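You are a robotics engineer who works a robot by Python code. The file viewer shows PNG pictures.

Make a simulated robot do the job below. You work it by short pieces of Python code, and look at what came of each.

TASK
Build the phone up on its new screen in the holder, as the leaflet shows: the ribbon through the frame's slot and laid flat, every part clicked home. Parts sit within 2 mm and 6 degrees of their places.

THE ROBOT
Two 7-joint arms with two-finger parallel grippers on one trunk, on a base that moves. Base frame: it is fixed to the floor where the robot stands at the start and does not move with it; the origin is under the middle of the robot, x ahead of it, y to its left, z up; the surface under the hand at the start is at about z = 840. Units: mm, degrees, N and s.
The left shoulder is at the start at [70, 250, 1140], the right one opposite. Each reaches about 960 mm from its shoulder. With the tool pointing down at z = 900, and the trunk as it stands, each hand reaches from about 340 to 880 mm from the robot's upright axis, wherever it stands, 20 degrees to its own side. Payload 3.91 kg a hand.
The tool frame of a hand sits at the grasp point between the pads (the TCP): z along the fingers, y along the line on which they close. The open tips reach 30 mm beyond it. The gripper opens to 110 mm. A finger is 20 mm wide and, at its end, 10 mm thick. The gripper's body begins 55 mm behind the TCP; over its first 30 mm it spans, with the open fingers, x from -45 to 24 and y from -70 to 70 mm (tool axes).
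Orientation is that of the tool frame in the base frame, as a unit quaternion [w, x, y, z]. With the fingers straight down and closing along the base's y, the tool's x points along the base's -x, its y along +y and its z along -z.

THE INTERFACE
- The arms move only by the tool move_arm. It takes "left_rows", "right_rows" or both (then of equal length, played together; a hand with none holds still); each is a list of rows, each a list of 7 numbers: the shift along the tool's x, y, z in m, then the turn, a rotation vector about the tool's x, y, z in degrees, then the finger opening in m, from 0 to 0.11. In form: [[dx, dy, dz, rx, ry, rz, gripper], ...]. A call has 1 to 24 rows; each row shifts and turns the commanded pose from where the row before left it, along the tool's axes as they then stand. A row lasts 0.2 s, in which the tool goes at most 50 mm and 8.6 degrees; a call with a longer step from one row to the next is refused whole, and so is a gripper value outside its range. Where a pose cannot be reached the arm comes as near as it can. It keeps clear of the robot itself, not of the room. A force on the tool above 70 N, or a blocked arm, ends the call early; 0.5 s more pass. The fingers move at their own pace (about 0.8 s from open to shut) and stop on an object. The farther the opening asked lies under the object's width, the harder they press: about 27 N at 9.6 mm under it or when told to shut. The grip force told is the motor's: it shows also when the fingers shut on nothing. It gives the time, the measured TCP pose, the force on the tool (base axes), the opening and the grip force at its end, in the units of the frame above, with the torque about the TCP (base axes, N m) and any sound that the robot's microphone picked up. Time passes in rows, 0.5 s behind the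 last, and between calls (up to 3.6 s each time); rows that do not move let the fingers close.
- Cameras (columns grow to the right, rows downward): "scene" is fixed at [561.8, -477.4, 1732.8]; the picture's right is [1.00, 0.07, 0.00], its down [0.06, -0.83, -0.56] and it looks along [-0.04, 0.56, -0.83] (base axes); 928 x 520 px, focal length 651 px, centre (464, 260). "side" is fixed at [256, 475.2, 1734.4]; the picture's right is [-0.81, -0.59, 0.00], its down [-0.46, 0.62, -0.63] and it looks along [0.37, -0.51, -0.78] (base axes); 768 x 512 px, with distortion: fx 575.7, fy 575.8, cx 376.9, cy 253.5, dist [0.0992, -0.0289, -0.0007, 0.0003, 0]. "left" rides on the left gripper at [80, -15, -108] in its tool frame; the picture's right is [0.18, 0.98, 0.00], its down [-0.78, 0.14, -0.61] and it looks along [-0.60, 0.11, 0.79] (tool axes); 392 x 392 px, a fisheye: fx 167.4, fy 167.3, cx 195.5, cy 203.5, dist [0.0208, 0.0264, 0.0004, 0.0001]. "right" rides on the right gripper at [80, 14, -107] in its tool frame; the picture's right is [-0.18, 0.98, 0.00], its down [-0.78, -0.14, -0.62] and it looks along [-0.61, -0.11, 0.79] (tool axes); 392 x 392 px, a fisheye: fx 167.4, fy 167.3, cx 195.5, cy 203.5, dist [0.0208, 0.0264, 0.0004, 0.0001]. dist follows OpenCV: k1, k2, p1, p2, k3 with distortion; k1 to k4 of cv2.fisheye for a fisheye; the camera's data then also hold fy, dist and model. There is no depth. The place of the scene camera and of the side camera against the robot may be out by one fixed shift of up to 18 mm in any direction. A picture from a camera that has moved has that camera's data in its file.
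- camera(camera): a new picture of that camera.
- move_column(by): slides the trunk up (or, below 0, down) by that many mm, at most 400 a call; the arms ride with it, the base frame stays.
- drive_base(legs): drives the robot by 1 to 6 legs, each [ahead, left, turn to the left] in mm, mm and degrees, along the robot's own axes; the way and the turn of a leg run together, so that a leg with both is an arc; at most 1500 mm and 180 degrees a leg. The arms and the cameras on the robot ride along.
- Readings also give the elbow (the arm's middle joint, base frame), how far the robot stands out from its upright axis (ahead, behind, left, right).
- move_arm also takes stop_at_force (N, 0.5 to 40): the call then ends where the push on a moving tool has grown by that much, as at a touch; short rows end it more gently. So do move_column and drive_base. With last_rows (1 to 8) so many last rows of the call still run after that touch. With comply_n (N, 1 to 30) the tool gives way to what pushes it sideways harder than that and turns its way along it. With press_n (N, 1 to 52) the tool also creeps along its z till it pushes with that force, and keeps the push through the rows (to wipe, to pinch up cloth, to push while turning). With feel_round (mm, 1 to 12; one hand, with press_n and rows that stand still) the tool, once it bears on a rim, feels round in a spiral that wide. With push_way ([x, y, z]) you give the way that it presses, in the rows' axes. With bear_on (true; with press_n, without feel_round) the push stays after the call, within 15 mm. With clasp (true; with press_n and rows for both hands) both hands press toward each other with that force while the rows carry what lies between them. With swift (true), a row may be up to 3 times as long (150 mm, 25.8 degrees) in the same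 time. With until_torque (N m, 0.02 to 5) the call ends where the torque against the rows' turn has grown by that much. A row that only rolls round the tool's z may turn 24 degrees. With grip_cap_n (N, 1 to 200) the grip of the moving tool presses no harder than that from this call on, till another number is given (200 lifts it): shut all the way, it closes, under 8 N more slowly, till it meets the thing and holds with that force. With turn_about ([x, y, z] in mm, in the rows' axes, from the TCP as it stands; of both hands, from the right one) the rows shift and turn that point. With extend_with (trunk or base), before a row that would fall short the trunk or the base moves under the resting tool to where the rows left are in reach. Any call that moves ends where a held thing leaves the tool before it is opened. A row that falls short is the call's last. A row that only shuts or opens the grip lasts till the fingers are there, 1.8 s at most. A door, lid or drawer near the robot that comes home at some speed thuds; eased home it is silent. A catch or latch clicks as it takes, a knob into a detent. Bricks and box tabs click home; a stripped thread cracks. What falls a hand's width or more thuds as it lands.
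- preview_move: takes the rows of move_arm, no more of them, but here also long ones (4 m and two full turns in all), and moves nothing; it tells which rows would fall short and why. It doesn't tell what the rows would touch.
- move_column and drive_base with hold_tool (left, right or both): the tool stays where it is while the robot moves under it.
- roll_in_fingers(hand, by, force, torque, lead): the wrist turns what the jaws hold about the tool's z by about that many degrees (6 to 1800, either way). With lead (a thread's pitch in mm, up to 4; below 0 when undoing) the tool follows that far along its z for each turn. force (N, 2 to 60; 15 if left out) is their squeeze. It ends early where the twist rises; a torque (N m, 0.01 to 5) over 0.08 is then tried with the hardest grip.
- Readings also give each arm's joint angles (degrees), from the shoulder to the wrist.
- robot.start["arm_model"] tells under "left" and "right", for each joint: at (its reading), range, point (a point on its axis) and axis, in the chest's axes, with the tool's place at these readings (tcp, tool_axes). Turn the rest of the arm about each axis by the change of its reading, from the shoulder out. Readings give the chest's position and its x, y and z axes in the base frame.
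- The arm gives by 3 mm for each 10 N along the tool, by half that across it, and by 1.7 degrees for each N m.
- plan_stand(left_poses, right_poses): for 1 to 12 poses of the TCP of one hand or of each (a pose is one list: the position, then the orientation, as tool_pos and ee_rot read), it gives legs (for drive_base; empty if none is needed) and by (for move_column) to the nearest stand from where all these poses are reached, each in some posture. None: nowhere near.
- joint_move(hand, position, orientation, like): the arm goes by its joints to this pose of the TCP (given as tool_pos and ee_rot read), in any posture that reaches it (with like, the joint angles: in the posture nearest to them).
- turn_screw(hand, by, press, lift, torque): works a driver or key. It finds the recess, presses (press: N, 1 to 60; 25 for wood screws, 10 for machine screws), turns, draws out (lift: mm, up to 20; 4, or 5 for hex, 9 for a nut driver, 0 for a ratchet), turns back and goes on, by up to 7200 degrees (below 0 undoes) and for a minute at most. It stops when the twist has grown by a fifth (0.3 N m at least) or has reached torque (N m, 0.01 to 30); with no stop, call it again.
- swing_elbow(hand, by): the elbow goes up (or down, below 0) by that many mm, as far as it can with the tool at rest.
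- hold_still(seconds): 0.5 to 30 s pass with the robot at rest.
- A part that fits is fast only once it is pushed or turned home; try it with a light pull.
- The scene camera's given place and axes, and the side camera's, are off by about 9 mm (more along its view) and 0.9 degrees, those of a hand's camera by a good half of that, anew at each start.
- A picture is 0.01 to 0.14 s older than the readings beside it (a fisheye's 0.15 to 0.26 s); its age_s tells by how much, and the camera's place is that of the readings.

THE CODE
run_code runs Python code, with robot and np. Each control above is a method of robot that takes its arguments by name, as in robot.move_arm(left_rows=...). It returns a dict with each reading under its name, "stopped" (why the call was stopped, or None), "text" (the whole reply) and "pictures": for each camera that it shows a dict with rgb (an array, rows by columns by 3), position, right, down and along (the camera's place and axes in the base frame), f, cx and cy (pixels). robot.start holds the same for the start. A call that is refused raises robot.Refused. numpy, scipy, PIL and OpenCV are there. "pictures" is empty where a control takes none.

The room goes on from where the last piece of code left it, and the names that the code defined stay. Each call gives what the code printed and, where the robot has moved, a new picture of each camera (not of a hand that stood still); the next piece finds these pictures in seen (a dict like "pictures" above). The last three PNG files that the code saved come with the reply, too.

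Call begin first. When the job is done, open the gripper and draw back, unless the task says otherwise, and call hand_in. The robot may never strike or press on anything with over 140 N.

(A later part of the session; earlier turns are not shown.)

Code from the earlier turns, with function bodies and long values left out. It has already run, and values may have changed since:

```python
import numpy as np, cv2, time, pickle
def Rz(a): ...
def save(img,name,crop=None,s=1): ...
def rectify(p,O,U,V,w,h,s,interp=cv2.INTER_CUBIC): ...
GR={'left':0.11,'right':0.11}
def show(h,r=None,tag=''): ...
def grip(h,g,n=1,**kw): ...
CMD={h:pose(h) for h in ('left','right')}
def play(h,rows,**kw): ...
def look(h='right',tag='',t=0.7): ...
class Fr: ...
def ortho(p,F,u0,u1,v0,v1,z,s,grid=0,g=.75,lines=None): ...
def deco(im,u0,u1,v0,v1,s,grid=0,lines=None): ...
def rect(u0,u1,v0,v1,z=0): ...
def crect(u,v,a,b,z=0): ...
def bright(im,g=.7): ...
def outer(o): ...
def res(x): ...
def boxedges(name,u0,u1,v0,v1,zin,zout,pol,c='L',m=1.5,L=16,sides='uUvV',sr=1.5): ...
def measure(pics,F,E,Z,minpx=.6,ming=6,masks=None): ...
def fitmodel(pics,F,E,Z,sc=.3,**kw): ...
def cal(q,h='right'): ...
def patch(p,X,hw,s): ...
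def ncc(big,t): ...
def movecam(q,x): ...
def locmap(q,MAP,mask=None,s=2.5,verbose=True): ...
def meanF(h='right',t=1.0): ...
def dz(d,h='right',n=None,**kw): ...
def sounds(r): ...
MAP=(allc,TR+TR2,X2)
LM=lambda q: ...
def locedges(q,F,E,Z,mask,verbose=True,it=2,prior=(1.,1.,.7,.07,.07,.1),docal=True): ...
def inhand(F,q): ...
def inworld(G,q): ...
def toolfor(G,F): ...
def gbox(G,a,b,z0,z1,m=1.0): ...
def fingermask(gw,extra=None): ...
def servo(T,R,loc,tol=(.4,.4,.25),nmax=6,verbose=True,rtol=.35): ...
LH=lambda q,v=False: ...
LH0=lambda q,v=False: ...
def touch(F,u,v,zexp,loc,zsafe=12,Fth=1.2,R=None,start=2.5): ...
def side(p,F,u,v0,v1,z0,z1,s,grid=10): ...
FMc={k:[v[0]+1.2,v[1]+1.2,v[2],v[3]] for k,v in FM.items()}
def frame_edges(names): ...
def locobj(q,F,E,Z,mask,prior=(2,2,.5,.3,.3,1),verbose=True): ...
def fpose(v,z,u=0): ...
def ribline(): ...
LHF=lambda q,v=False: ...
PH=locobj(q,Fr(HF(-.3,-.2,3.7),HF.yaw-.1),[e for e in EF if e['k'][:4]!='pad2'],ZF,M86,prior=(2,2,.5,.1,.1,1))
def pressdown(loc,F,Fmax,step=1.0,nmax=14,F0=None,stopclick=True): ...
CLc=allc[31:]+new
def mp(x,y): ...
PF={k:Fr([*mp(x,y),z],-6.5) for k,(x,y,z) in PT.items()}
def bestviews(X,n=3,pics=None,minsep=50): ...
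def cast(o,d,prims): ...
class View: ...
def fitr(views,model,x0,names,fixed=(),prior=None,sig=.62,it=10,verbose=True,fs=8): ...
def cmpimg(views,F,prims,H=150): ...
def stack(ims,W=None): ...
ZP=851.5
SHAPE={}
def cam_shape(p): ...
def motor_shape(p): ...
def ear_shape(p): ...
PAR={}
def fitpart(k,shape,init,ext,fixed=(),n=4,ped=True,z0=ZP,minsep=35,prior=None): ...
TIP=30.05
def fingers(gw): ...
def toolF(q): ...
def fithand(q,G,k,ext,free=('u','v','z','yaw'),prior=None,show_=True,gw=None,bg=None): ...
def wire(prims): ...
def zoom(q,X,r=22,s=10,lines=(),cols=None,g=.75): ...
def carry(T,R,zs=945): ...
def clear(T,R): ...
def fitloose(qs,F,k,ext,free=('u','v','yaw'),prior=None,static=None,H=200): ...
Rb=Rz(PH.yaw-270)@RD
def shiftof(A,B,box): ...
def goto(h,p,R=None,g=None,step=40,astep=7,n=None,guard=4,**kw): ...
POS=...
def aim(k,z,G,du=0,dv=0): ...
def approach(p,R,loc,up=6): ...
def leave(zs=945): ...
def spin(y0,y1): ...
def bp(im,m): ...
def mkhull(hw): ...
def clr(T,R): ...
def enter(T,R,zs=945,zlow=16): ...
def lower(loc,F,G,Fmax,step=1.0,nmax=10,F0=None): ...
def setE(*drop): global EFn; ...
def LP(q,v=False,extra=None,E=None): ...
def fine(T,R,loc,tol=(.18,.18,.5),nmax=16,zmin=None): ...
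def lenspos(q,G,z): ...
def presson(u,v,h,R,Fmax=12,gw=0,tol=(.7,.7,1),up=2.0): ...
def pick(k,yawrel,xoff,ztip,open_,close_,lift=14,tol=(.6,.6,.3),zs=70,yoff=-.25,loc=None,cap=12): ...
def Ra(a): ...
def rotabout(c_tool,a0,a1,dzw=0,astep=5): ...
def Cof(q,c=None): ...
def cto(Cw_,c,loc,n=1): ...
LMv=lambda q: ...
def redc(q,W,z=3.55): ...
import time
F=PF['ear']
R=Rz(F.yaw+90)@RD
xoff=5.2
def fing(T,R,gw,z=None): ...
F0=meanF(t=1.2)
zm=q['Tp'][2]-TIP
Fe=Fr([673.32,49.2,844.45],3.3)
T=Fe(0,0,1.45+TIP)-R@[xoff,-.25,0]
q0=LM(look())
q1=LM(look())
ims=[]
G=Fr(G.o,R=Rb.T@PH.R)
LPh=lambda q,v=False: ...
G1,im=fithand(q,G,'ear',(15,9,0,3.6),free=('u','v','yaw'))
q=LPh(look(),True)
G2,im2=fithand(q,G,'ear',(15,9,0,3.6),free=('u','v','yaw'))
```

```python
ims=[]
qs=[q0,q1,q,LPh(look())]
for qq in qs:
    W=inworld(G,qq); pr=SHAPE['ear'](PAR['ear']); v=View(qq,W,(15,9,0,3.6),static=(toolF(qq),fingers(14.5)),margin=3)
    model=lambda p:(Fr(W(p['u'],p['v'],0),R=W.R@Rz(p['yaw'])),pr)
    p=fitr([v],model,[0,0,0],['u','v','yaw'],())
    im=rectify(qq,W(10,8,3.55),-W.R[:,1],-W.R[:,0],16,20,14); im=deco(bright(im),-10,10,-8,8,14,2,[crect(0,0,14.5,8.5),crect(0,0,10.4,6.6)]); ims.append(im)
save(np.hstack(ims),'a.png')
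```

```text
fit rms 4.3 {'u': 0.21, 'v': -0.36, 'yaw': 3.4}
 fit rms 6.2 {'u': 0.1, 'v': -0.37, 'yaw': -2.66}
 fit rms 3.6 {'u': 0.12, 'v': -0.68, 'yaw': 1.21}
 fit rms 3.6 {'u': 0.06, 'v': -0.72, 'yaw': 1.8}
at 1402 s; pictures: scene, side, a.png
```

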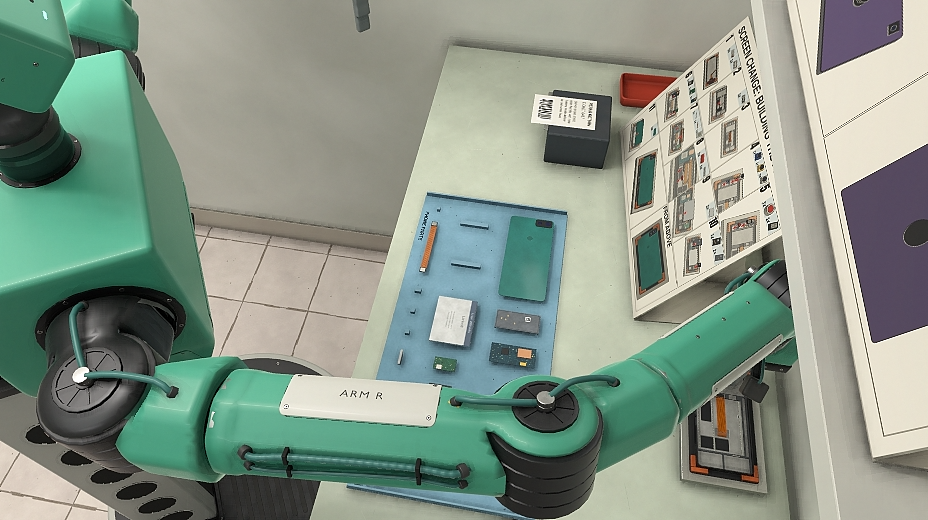

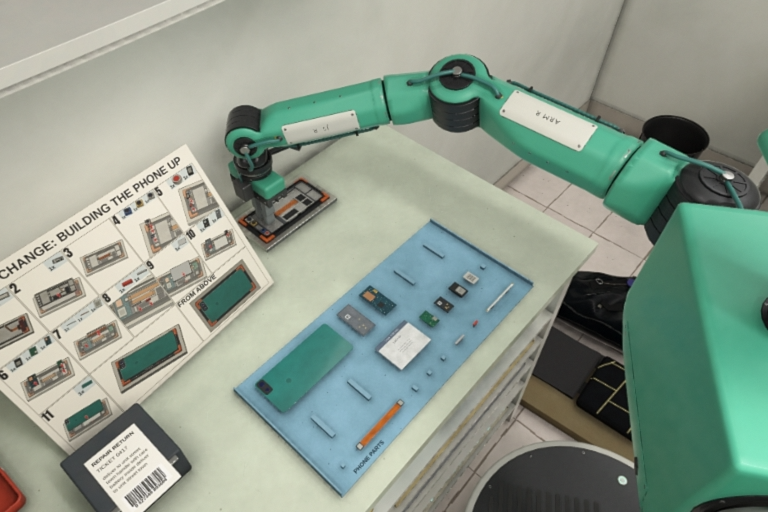

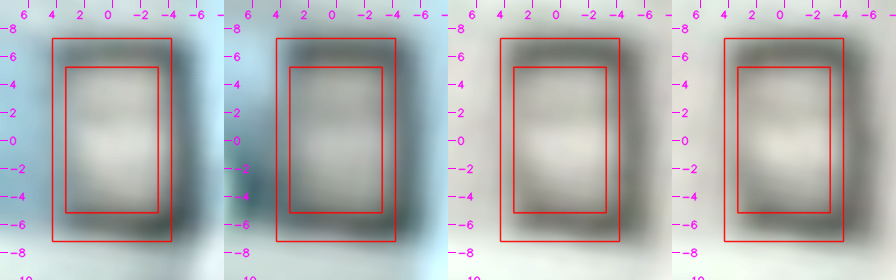

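```python
G=Fr([5.22,-0.32,31.3],R=Rb.T@PH.R)
T,R=aim('ear',5.8,G); print(PH.inv(T),clr(T,R))
approach(T+[0,0,.8],R,LPh,up=4)
F0=meanF(t=1.0)
q,ok=fine(T,R,LPh,tol=(.2,.2,.6),nmax=30)
W=inworld(G,q); print(ok,'part',PH.inv(W.o),W.yaw,'F',meanF(t=1)-F0,q['nuv'],q['nres'])
L=[PH(rect(*FMc[k],1.8)) for k in ('ear',)]+[W(l) for l in wire(SHAPE['ear'](PAR['ear']))]
save(np.hstack([zoom(q,W(0,0,3.5),r=25,s=10,lines=L), zoom(q,W(0,0,3.5),r=25,s=10)]),'a.png')
```

```text
[-2.11 77.88 37.08] (np.float64(12.331519961693886), np.float64(38.04824598401149))
approach [ 0.09  0.42 -4.32]
  fine 0 [-0.21 -0.19 -0.46];  fine 1 [-0.2  -0.16 -0.46];
  ok [-0.22 -0.16 -0.45]
True part [-1.75 72.83  6.23] -6.396243706317613 F [ 0.05 -0.09  0.13] (52, 17) (87, 0.09882935716428758)
at 1414 s; pictures: scene, right, side, a.png
```

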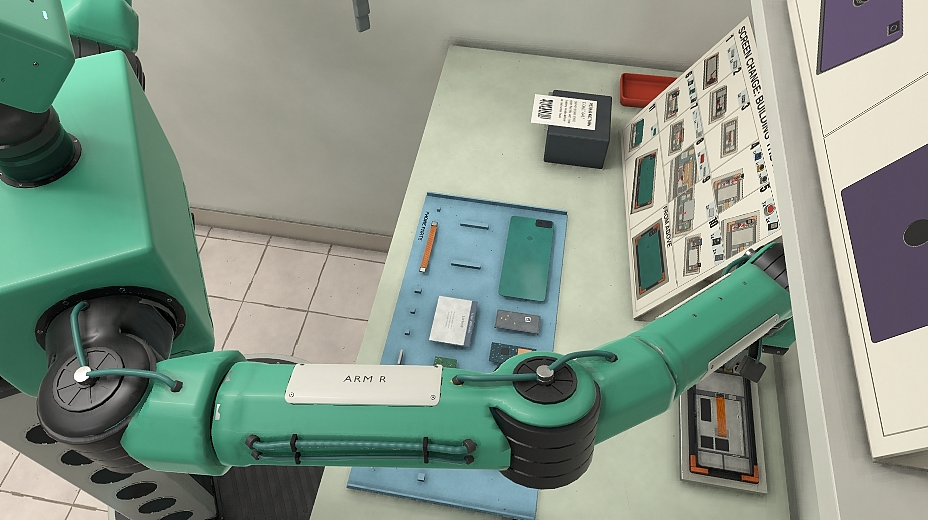

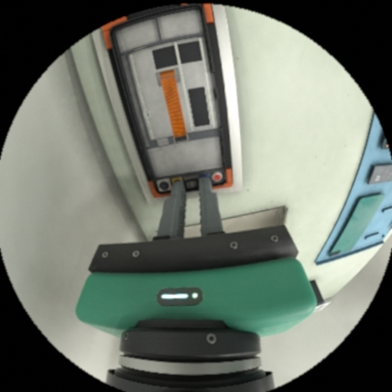

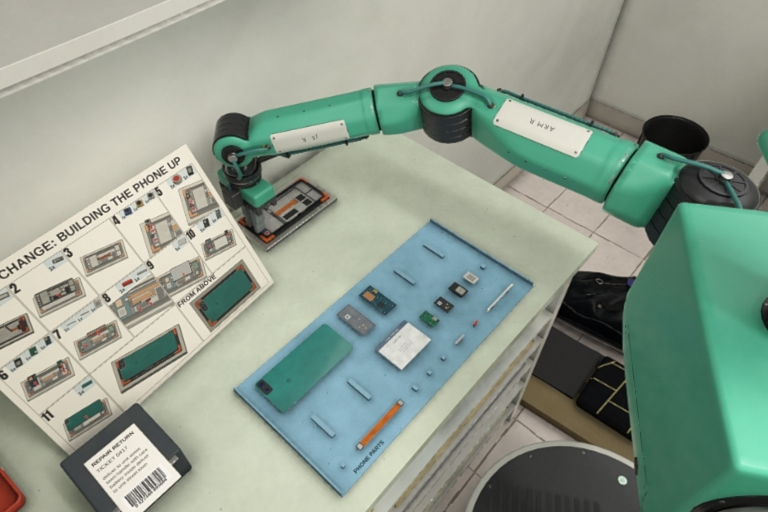

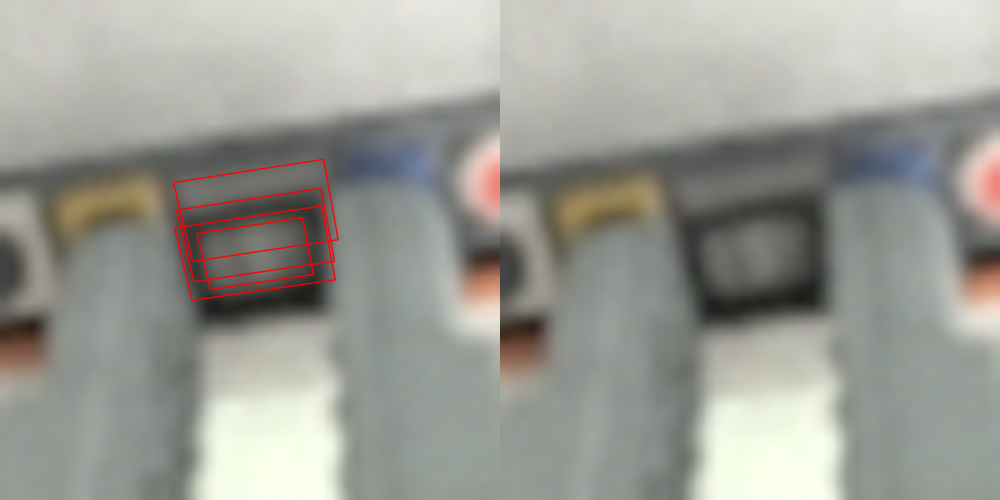

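```python
T,R=aim('ear',5.65,G)
q,ok=fine(T,R,LPh,tol=(.13,.18,.55),nmax=36)
W=inworld(G,q); print(ok,'part',PH.inv(W.o),W.yaw,'F',meanF(t=1)-F0,q['nuv'],q['nres'])
```

```text
fine 0 [-0.2  -0.16 -0.6 ];  fine 1 [0.62 0.06 0.44];  fine 2 [-0.59  0.18  0.37];  fine 3 [-0.56  0.14  0.38];  fine 4 [-0.36  0.42 -1.05];  fine 5 [ 0.48  0.66 -0.03];  fine 6 [ 0.33 -0.17 -0.02];  fine 7 [ 0.37 -0.19 -0.01];  fine 8 [-0.13 -0.63  0.43];  fine 9 [-0.32 -0.51  0.45];  fine 10 [-0.53 -0.33 -0.57];  fine 11 [-0.03  0.38 -0.4 ];  fine 12 [-0.02  0.36 -0.38];  fine 13 [0.65 0.69 0.56];  fine 14 [-0.56  0.82  0.58];  fine 15 [ 0.33  0.06 -0.41];  fine 16 [ 0.34  0.05 -0.43];  fine 17 [-0.35 -0.23 -0.39];  fine 18 [-0.35 -0.24 -0.4 ];  fine 19 [ 0.32 -0.87  0.51];  fine 20 [0.04 0.25 0.55];  fine 21 [-0.14  0.45 -0.44];  fine 22 [-0.15  0.45 -0.46];  fine 23 [ 0.51 -0.2  -0.48];  fine 24 [ 0.36 -0.06  0.53];  fine 25 [ 0.35 -0.07  0.54];  fine 26 [-0.18  0.46 -0.03];  fine 27 [-0.18  0.46 -0.02];  fine 28 [-0.49 -0.32 -0.1 ];  fine 29 [-0.5  -0.32 -0.1 ];  fine 30 [-0.4  -0.55 -0.1 ];  fine 31 [ 0.46 -0.32 -0.08];  fine 32 [ 0.46 -0.32 -0.06];  fine 33 [0.84 0.46 0.46];  fine 34 [ 0.57 -0.26  0.41];  fine 35 [ 0.56 -0.23  0.42];
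  end [-1.07  0.22 -0.21]
False part [-0.86 72.55  5.84] -6.396549505080799 F [ 0.16 -0.12 -0.16] (52, 18) (89, 0.08532304396819791)
at 1495 s; pictures: scene, side
```

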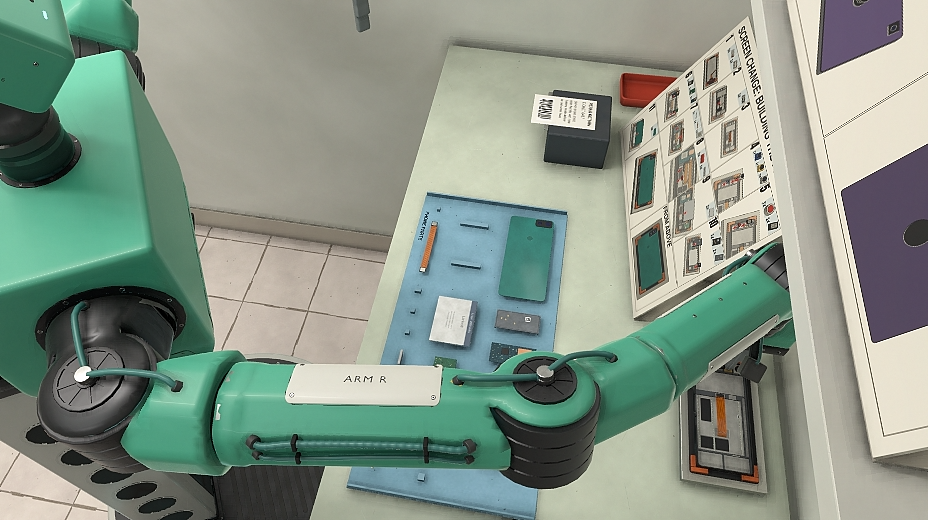

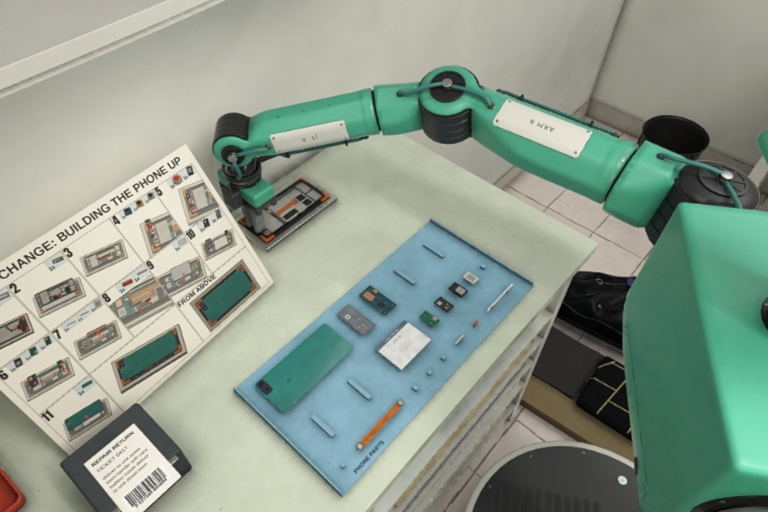

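```python
RS_=np.random.RandomState(1)
def fine(T,R,loc,tol=(.18,.18,.5),nmax=30,zmin=None,verbose=False):
    T=np.array(T,float); offs=[]; tol=np.array(tol,float); log=[]
    for i in range(nmax):
        q=loc(look(t=1.3)); e=T-q['Tp']; et=R.T@e; log.append(np.round(et,2))
        if (np.abs(et)<tol).all():
            play('right',[[0,0,0,0,0,0,GR['right']]]); q=loc(look(t=1.0)); e=T-q['Tp']
            if (np.abs(R.T@e)<tol*1.15).all(): print('  fine ok after',i,'err(tool)',R.T@e); return q,True
        p,Rc=CMD['right']; offs.append(p+e); o=np.array(offs[-8:]); m=np.median(o,0) if len(o)>2 else o.mean(0)
        d=RS_.uniform(-1,1,3)*[.3,.3,.2]*(i>0)
        goto('right',m+d,Rc)
    q=loc(look(t=1.6)); print('  fine FAILED',log,T-q['Tp']); return q,False
q,ok=fine(T,R,LPh,tol=(.17,.2,.6),nmax=45)
W=inworld(G,q); print(ok,'part',PH.inv(W.o),W.yaw,'F',meanF(t=1)-F0,q['nuv'],q['nres'])
```

```text
fine ok after 23 err(tool) [-0.11  0.05  0.35]
True part [-1.89 72.54  5.98] -6.401397174313018 F [ 0.13 -0.38 -0.03] (52, 17) (88, 0.09372062619603419)
at 1538 s; pictures: scene, side
```

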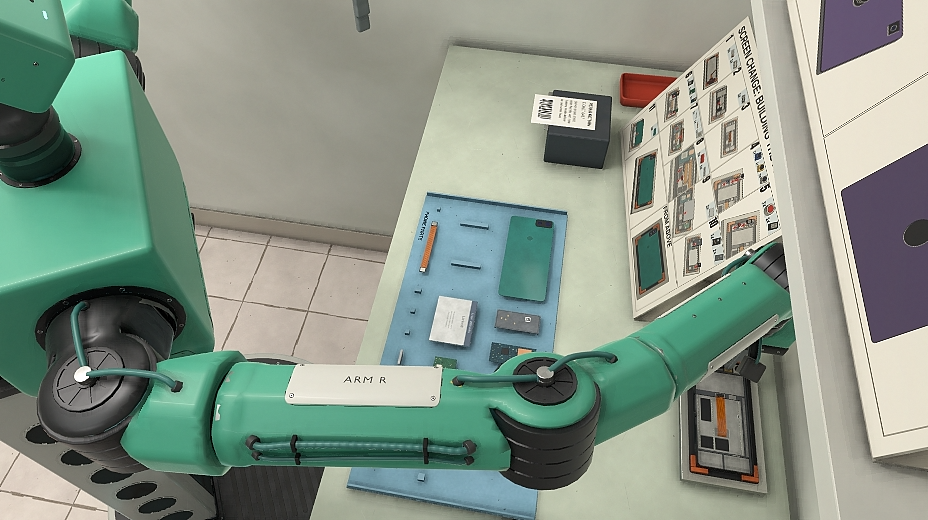

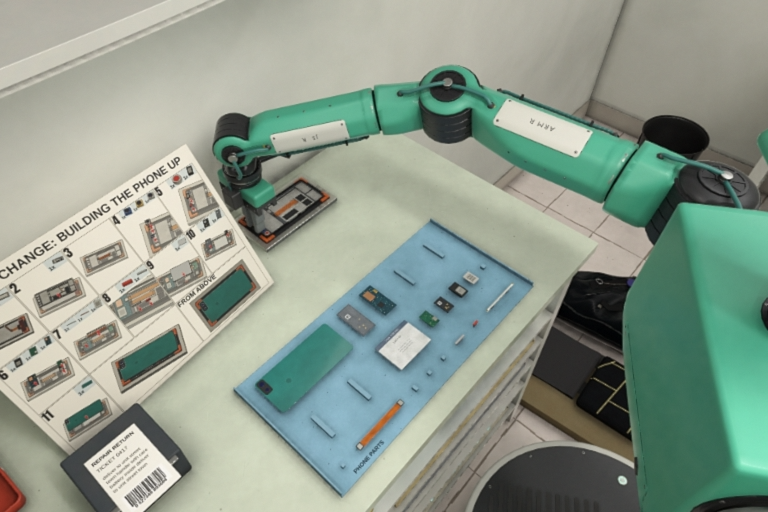

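```python
r=grip('right',19,n=2); print(sounds(r)); q1=LP(look(),True)
dz(6,n=2); goto('right',CMD['right'][0]+PH.R@[-10,8,0],g=34,step=8); q2=LP(look(),True)
We=Fr(PH(*POS['ear'],0),PH.yaw)
L=[PH(rect(*FMc[k],1.8)) for k in ('ear',)]+[We(l) for l in wire(SHAPE['ear'](PAR['ear']))]
save(stack([np.hstack([zoom(q,We(0,0,3.5),r=25,s=10,lines=L), zoom(q,We(0,0,3.5),r=25,s=10)]) for q in (q1,q2)]),'a.png')
```

```text
[]
 LP [-1.79 77.71 37.34] (51, 20) res 0.112 off [ 0.67 -1.55  0.24]
 LP [-11.78  86.57  42.89] (54, 25) res 0.084 off [ 0.9  -1.79  0.45]
at 1542 s; pictures: scene, right, side, a.png
```

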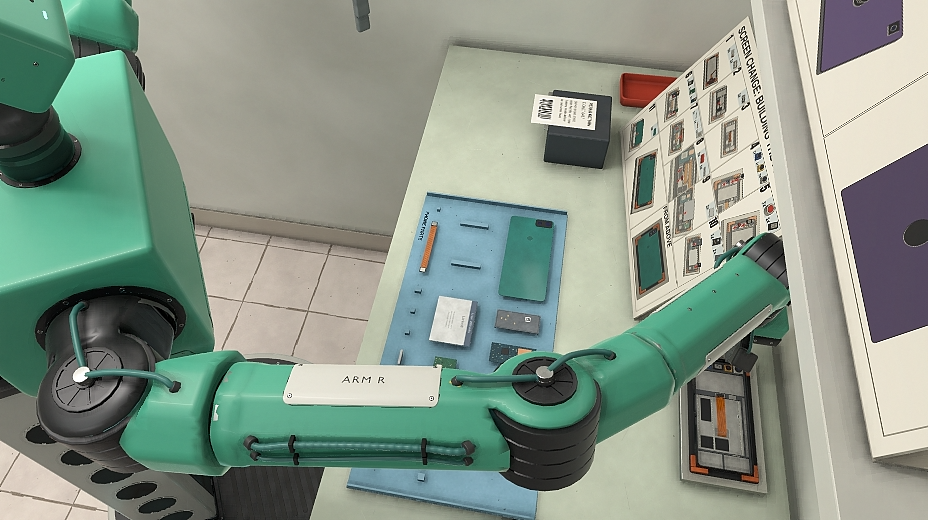

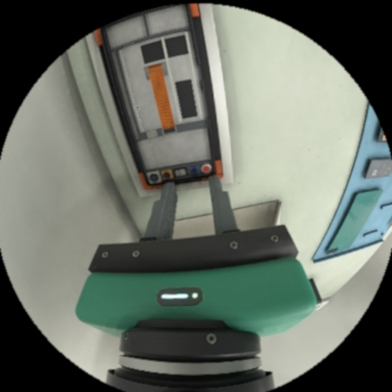

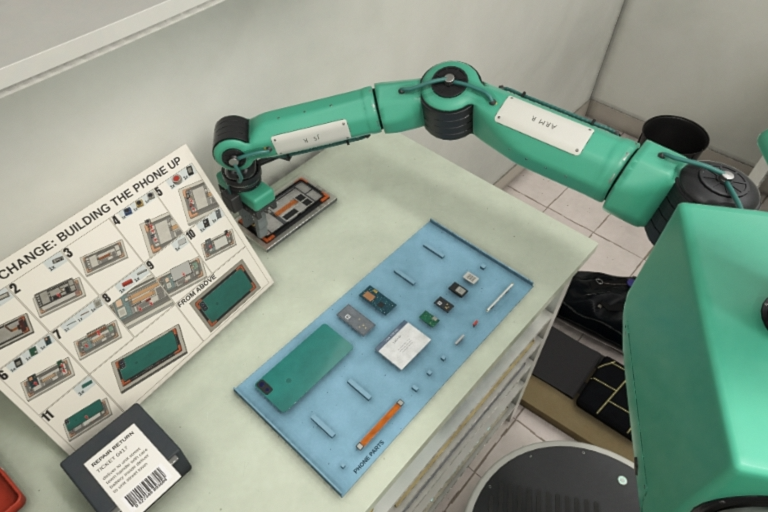

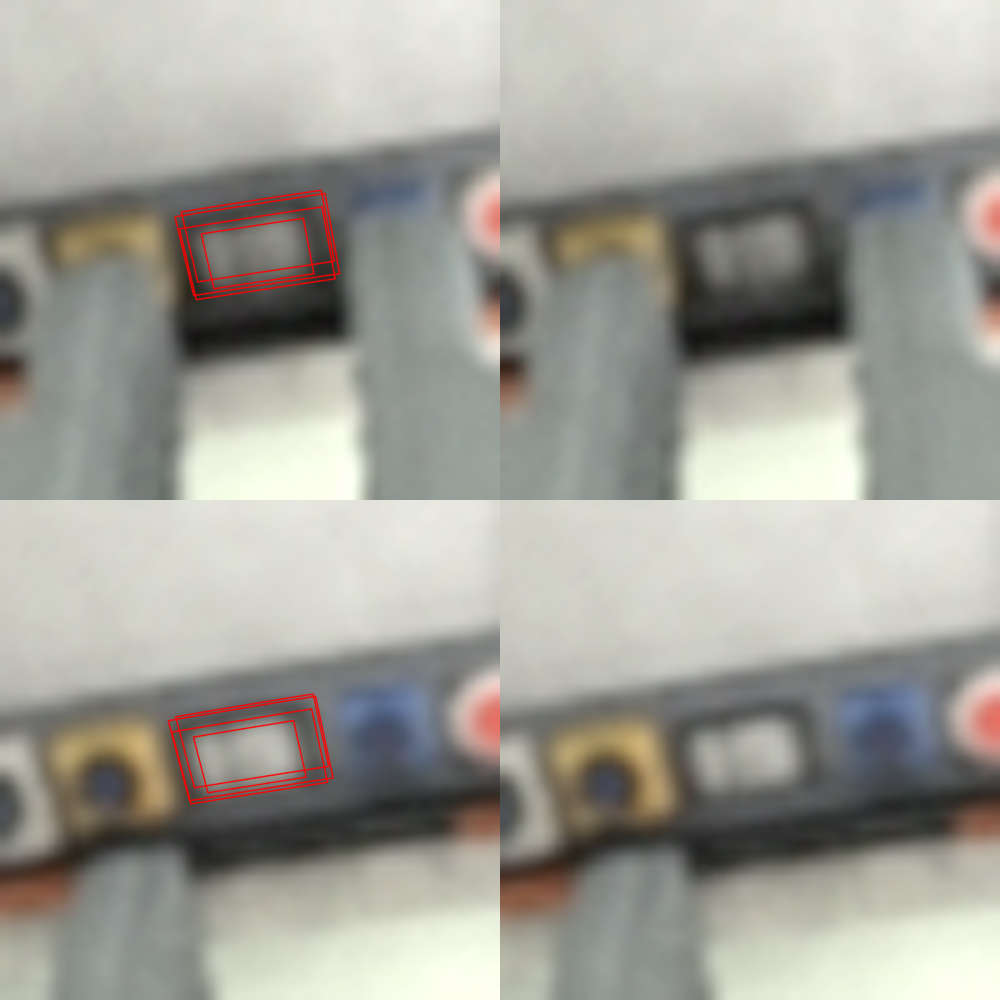

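```python
setE('n_rib','cam_b','cam_y','cam_s','motor','ear')
gw=38; uT=-1.8-(gw/2+5)-0.25; vT=67.5
print(clr(PH(uT,vT,TIP+3),Rb))
q=LP(look()); off=CMD['right'][0]-q['Tp']
goto('right',PH(uT,vT,TIP+12)+off,g=gw,step=10)
q=servo(PH(uT,vT,TIP+8),Rb,LP,tol=(.7,.7,1),rtol=.7)
print(PH.inv(q['Tp']),q['nuv'],q['gw'])
q,d=pressdown(LP,PH,7); dz(d+4,n=2)
goto('right',CMD['right'][0]+PH.R@[15,18,0],step=10); q2=LP(look(),True)
save(np.hstack([zoom(q2,We(0,0,3.5),r=25,s=10,lines=L), zoom(q2,We(0,0,3.5),r=25,s=10)]),'a.png')
```

```text
(np.float64(27.01039128249012), np.float64(62.0191965362731))
  servo 0 err [ 0.58 -0.4  -5.  ] rot [ 0.03 -0.09  0.11]
  servo 1 err [ 0.49  0.12 -0.35] rot [-0.02 -0.17  0.11]
[-26.53  67.32  38.4 ] (44, 27) 37.7
  tip [-26.51  67.     6.87] F [0.   0.38 0.2 ] T [-0.01, 0.01, -0.02] []
  tip [-26.56  67.21   5.33] F [ 0.02 -0.2   0.  ] T [0.01, -0.01, 0.01] []
  tip [-26.51  66.77   4.31] F [ 0.26 -0.11  0.03] T [0.02, 0.01, -0.02] []
  tip [-26.52  66.67   4.15] F [-0.81  0.15  3.31] T [0.02, -0.04, 0.0] ['heard: snap']
 LP [-10.11  84.79  40.74] (35, 26) res 0.151 off [ 0.34 -0.76  0.96]
at 1557 s; pictures: scene, right, side, a.png
```

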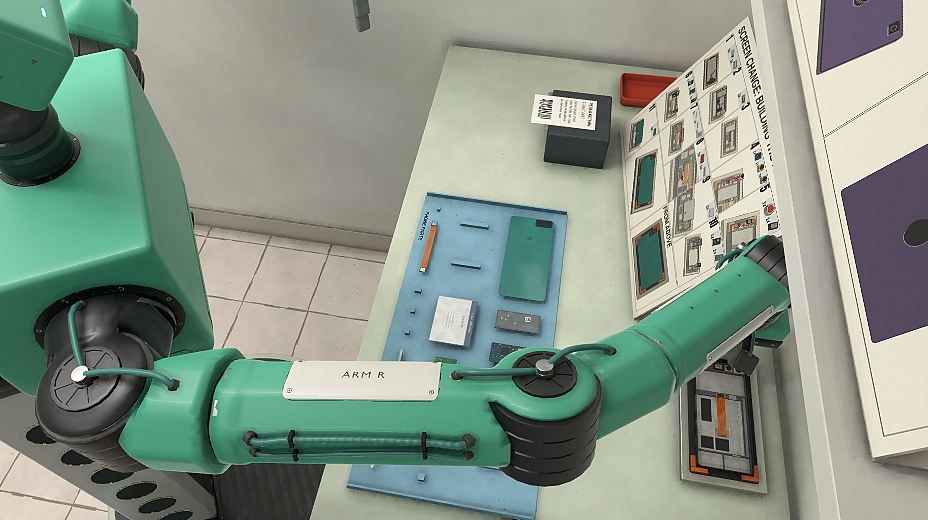

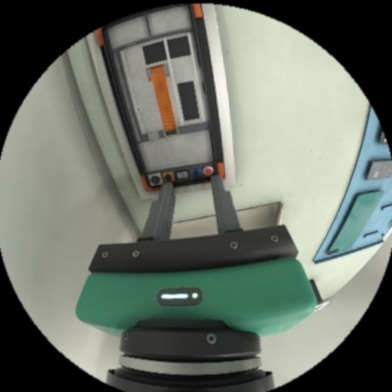

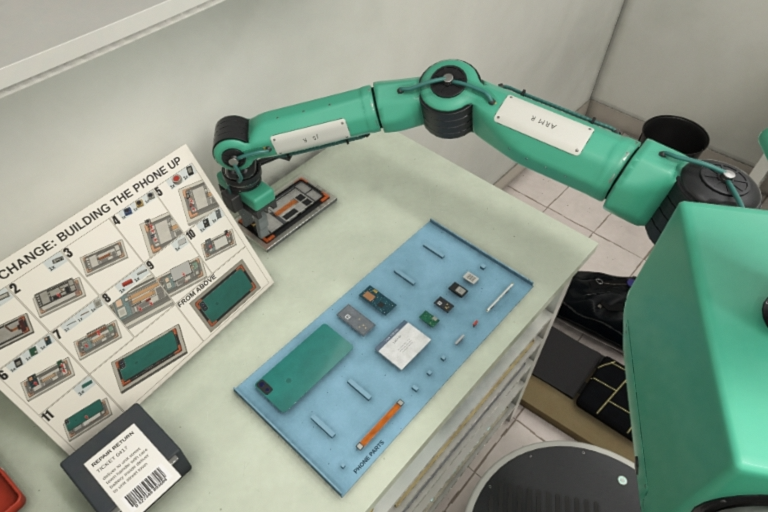

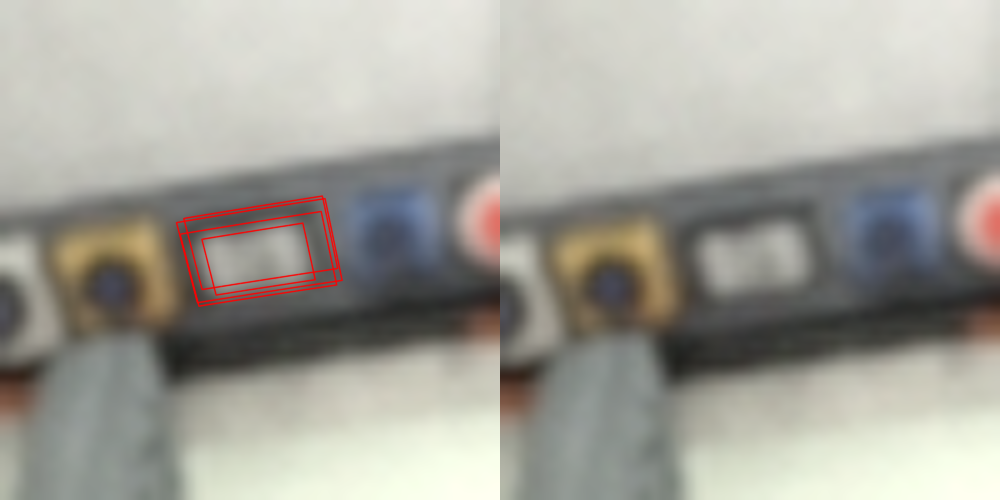

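```python
leave()
rows=[]
for k,(a,b) in (('spk',(22,16)),('sub',(22,16)),('main',(40,22))):
    F=PF[k]; s=8 if k!='main' else 5
    idx=bestviews(F.o,4,minsep=35); print(k,[(i,F.inv(CLc[i]['position']).round()) for i in idx])
    rows.append(np.hstack([ortho(CLc[i],F,-a,a,-b,b,0,s,grid=5 if k!='main' else 10) for i in idx]))
save(stack(rows),'a.png')
import os; print([f for f in os.listdir('.') if f.endswith('.png')]); print(os.getcwd())
```

```text
spk [(27, array([-10.,  43.,  71.])), (32, array([ 49., -23.,  70.])), (33, array([50., 49., 72.]))]
sub [(43, array([-46.,  -3.,  76.])), (24, array([-10.,  52.,  73.])), (33, array([ 50., -38.,  75.])), (14, array([-84.,  75.,  73.]))]
main [(36, array([44.,  9., 76.])), (39, array([-55.,  -0.,  75.])), (30, array([-2., 57., 74.])), (40, array([-57.,  61.,  75.]))]
['panel10.png', 'panel4.png', 'a.png', 'panel9.png', 'c.png', 'panel7.png', 'panel8.png', 'panel2.png', 'panel5.png', 'panel6.png', 'panel3.png', 'b.png', 'panel1.png']
/workdir/runs/start0
at 1561 s; pictures: scene, right, side, a.png
```

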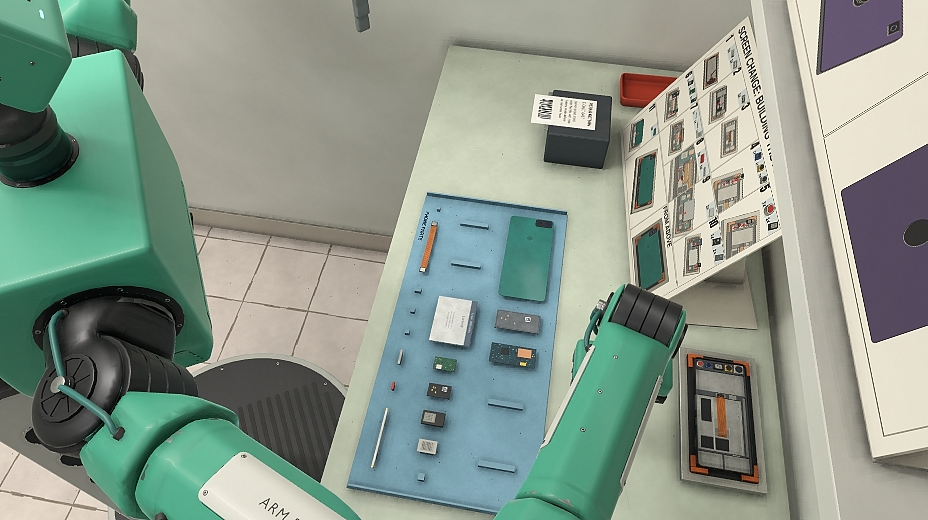

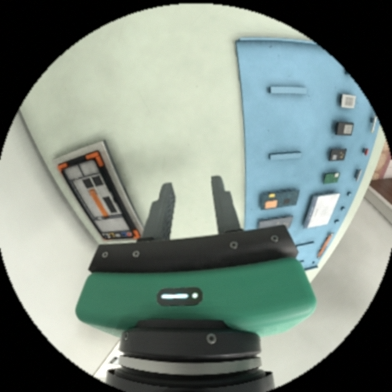

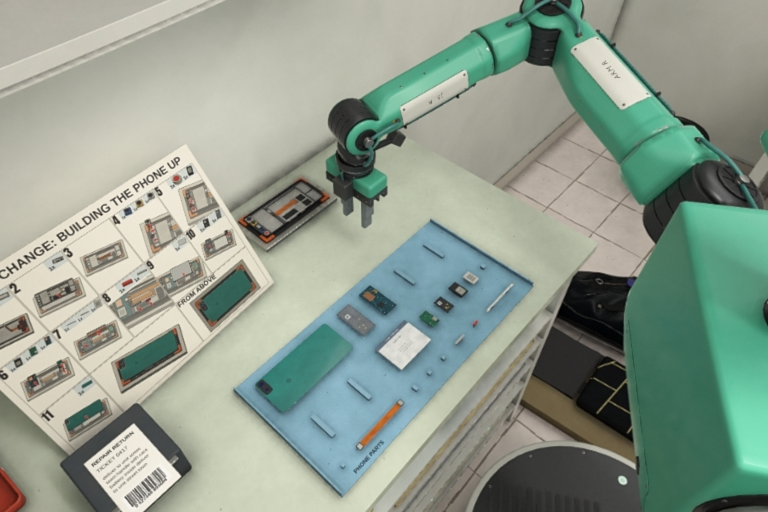

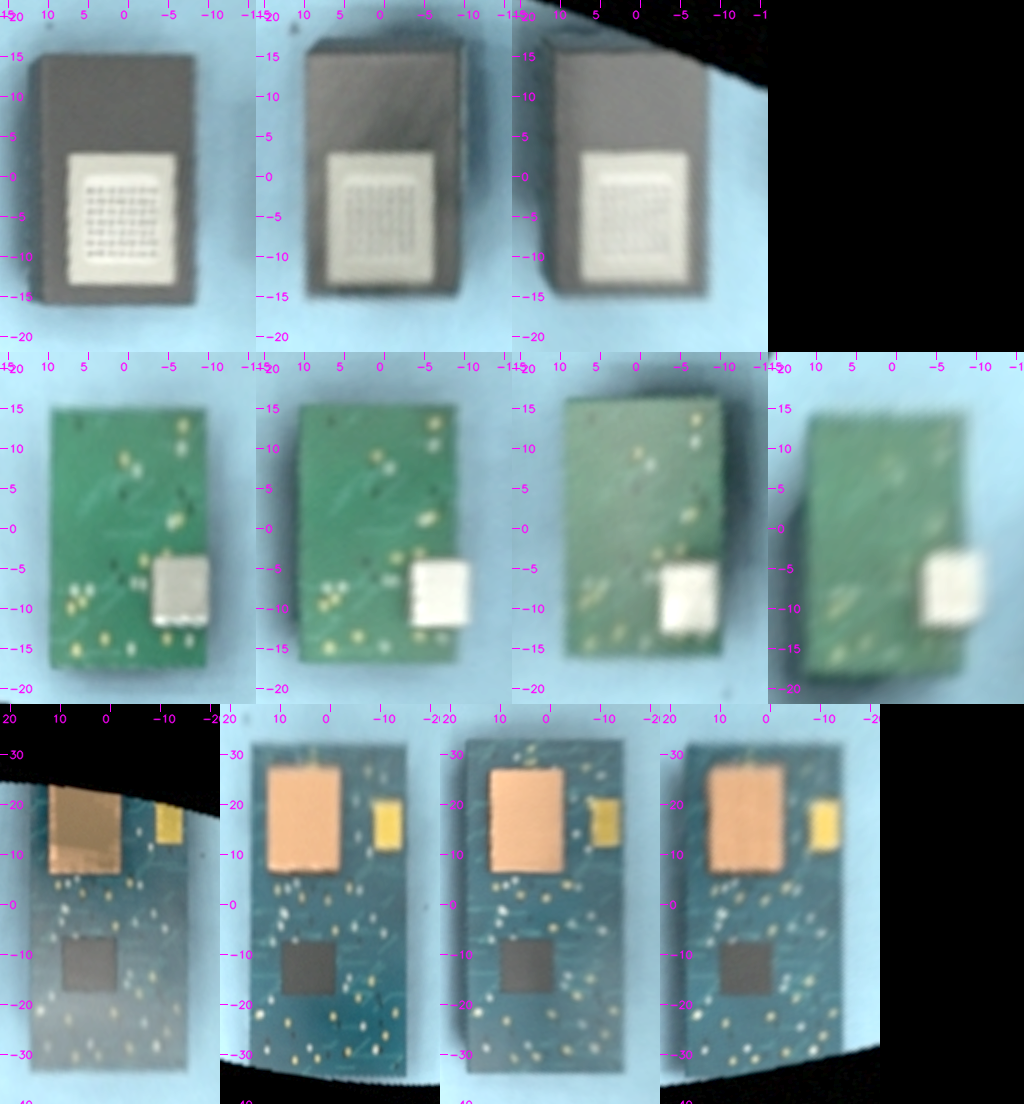

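View /workdir/runs/start0/panel6.png

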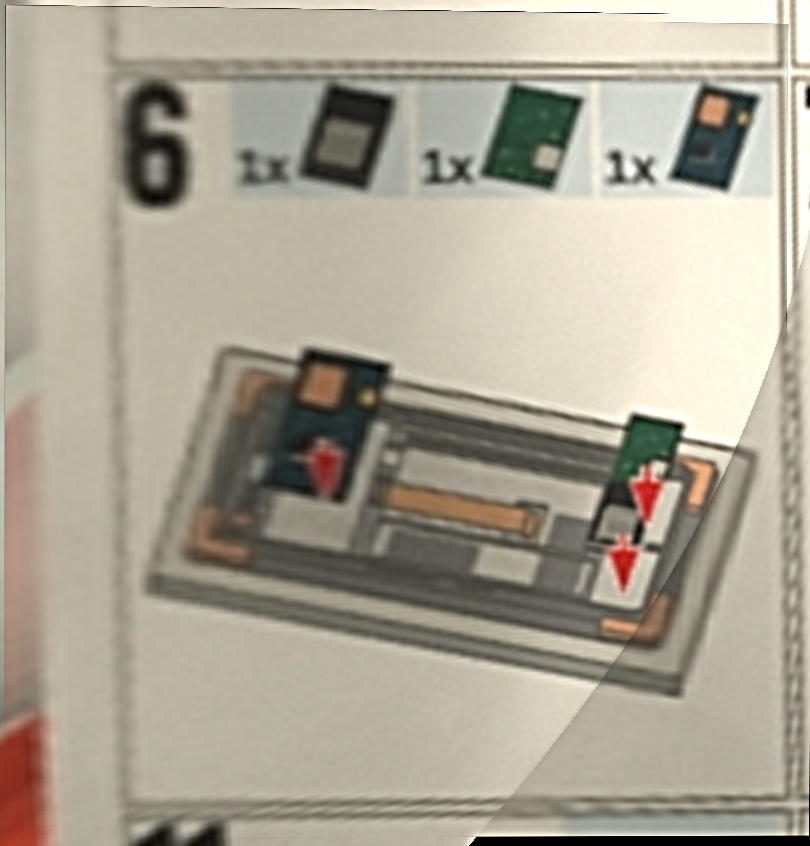

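View /workdir/runs/start0/panel7.png

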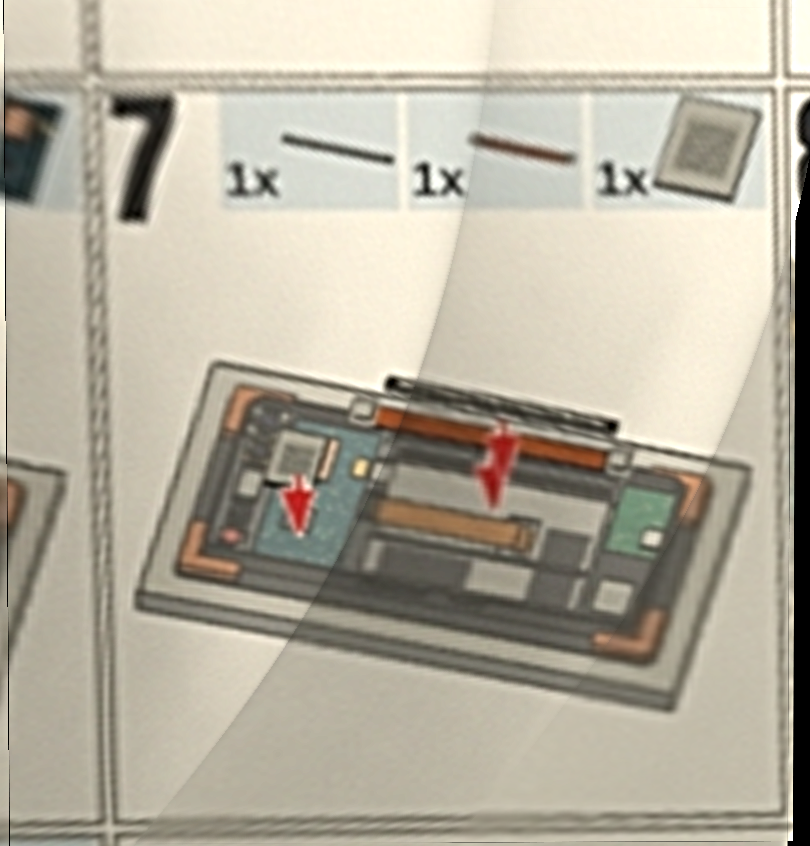

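View /workdir/runs/start0/panel8.png

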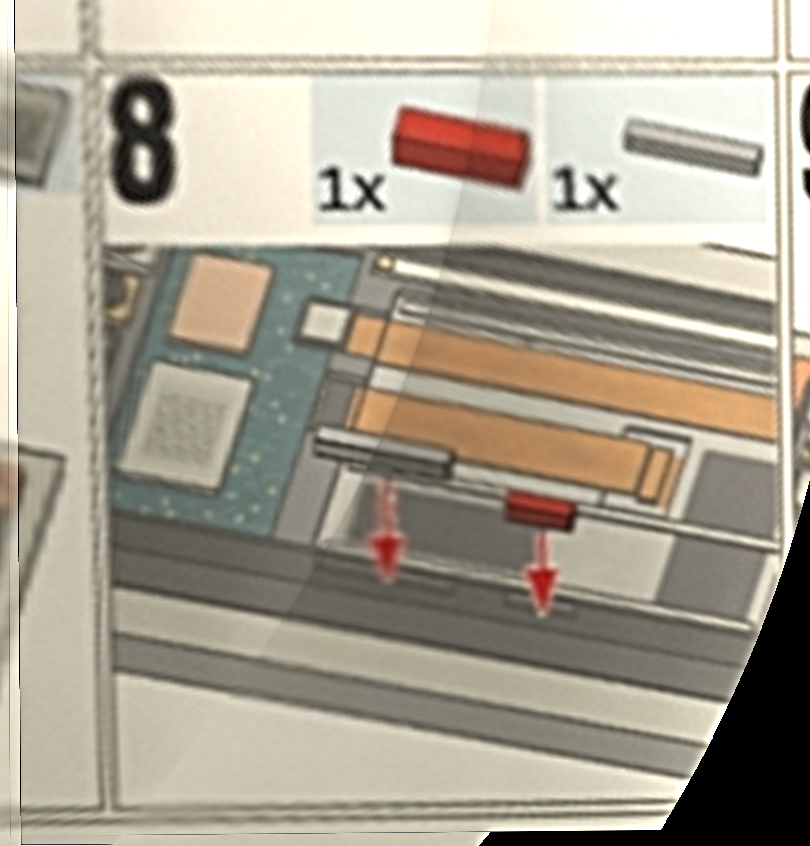

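```python
print(ZP)
def spk_shape(p): return [('box',0,0,p['a'],p['b'],0,p['H']),('box',p['cu'],p['cv'],p['ca'],p['cb'],p['H'],p['H']+p['ch'])]
sub_shape=spk_shape
def main_shape(p): return spk_shape(p)+[('box',p['gu'],p['gv'],p['ga'],p['gb'],p['H'],p['H']+p['gh']),('dec',p['ku'],p['kv'],p['ka'],p['kb'],p['H'])]
t0=time.time()
i1=fitpart('spk',spk_shape,dict(v=.5,a=31,b=19,H=4.5,cu=-5.2,cv=0,ca=16.3,cb=13.5,ch=.3),(32,20,0,5),ped=False,n=4,minsep=30)
i2=fitpart('sub',spk_shape,dict(u=-.5,a=32,b=19.3,H=1.1,cu=-7.7,cv=-6.2,ca=8.5,cb=6.8,ch=1.5),(33,20,0,3),ped=False,n=4,minsep=30)
i3=fitpart('main',main_shape,dict(u=-.5,v=.5,a=66.5,b=31,H=1.1,cu=17.5,cv=4.5,ca=21,cb=14.5,ch=.8,gu=16.8,gv=-12,ga=9.3,gb=5.5,gh=.6,ku=-12,kv=4,ka=10.7,kb=10.7),(68,32,0,3),ped=False,n=4,minsep=30)
save(stack([i1,i2,i3]),'a.png'); print(time.time()-t0)
```

```text
851.5
 fit rms 4.9 {'u': -0.36, 'v': 0.52, 'z': -0.51, 'yaw': 0.07, 'a': 31.51, 'b': 19.28, 'H': 4.19, 'cu': -5.01, 'cv': 0.01, 'ca': 16.19, 'cb': 13.03, 'ch': 0.59}
spk Fr([ 515.41 -136.94  850.99] yaw -6.43)
 fit rms 8.1 {'u': -0.69, 'v': 0.03, 'z': -0.4, 'yaw': -0.05, 'a': 32.71, 'b': 19.73, 'H': 0.53, 'cu': -7.53, 'cv': -6.54, 'ca': 8.14, 'cb': 6.78, 'ch': 1.63}
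sub Fr([525.03 -51.32 851.1 ] yaw -6.55)
 fit rms 9.0 {'u': -0.56, 'v': 0.28, 'z': -2.35, 'yaw': -0.12, 'a': 67.39, 'b': 31.75, 'H': 2.63, 'cu': 16.97, 'cv': 4.87, 'ca': 20.41, 'cb': 14.13, 'ch': 1.4, 'gu': 17.02, 'gv': -12.01, 'ga': 9.35, 'gb': 5.44, 'gh': 0.25, 'ku': -12.0, 'kv': 3.82, 'ka': 11.22, 'kb': 11.21}
main Fr([624.83 -30.38 849.15] yaw -6.62)
264.83999490737915
at 1561 s; pictures: a.png
```

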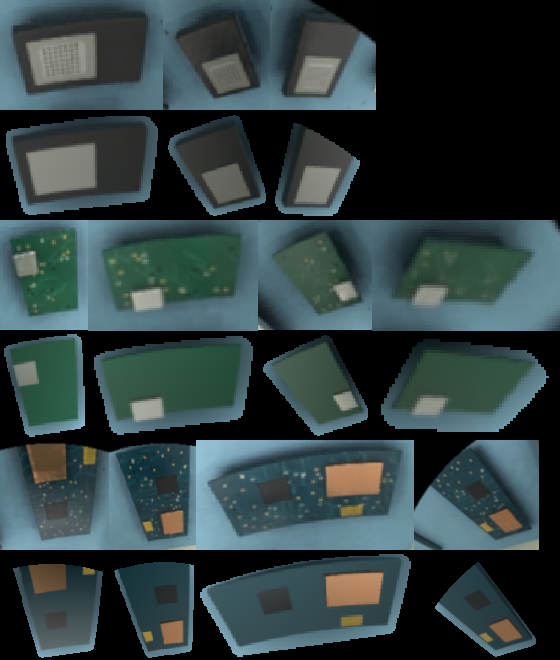

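```python
XX=MAP[2]
for k,(a,b) in dict(spk=(31,19),sub=(32,19),main=(67,31),shield=(24,20),cov_s=(30,20),cov_b=(66,30),batt=(60,78),back=(72,160),flex=(10,100),coax=(5,86)).items():
    l=PF[k].inv(XX); m=(abs(l[:,0])<a/2+.5)&(abs(l[:,1])<b/2+.5)&(XX[:,2]>848)
    print(k,m.sum(),np.round(np.sort(XX[m,2]),1))
```

```text
spk 6 [852.8 854.6 855.  855.1 855.4 855.5]
sub 20 [849.7 850.3 851.  851.7 851.8 851.9 851.9 852.1 852.1 852.2 852.2 852.5 852.9 852.9 852.9 853.3 853.3 853.4 853.4 853.4]
main 34 [850.3 850.7 850.8 850.8 850.9 851.  851.  851.1 851.2 851.2 851.2 851.4 851.4 851.5 851.5 851.7 851.8 851.8 851.9 851.9 851.9 851.9 851.9 852.1 852.1 852.1
 852.2 852.2 852.6 852.8 853.1 853.2 853.3 853.4]
shield 4 [852.5 852.5 852.8 852.9]
cov_s 16 [848.7 848.9 851.1 852.  852.  852.2 852.2 852.3 852.3 852.3 852.3 852.4 852.4 852.5 852.5 852.6]
cov_b 22 [850.  850.1 852.1 852.1 852.2 852.2 852.3 852.3 852.3 852.4 852.4 852.4 852.4 852.4 852.4 852.4 852.4 852.4 852.4 852.4 852.5 852.5]
batt 41 [854.8 854.9 854.9 855.  855.  855.1 855.1 855.1 855.1 855.1 855.2 855.2 855.2 855.2 855.3 855.3 855.3 855.3 855.3 855.3 855.3 855.3 855.3 855.4 855.4 855.4
 855.4 855.4 855.4 855.4 855.4 855.4 855.4 855.4 855.4 855.4 855.4 855.4 855.4 855.4 855.4]
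back 0 []
flex 23 [850.4 850.9 851.2 851.4 851.5 851.6 851.8 851.8 852.  852.1 852.3 853.1 853.2 853.2 853.3 853.3 853.4 853.5 853.5 853.5 853.6 853.6 853.7]
coax 2 [852.  852.8]
at 1561 s; pictures: none, as the robot has not moved
```

```python
spin(-276.4,-96.4)
PF['spk']=Fr([515.41,-136.94,851.05],-6.43)
G,q0,q1=pick('spk',-90,0,2.1,39,0,lift=14,tol=(.6,.5,.3),cap=6)
ims=[]
for qq in (q0,q1):
    W=inworld(G,qq); ims.append(np.hstack([zoom(qq,W(0,0,3),r=30,s=8,lines=[W(l) for l in wire(SHAPE['spk'](PAR['spk']))]),zoom(qq,W(0,0,3),r=30,s=8)]))
save(stack(ims),'a.png'); print(G.R)
```

```text
above [-0.22  0.13 -7.16]
  fine ok after 1 err(tool) [-0.2   0.03 -0.19]
 right p [ 517.1 -137.2  883.5] rot [ -0.65  -0.   -96.32] F [ 0.5 -0.9  2.6] w 31.7 g 5.0 |  
G [ 0.29 -0.49 32.07] tips above bottom 2.023872533706392
 right p [ 516.1 -138.4  896.8] rot [ -0.65   0.13 -96.32] F [ 0.5 -0.1 -1.2] w 31.7 g 5.9 |  
[[-0.    1.   -0.01]
 [ 1.    0.   -0.01]
 [-0.01 -0.01 -1.  ]]
at 1582 s; pictures: scene, right, side, a.png
```

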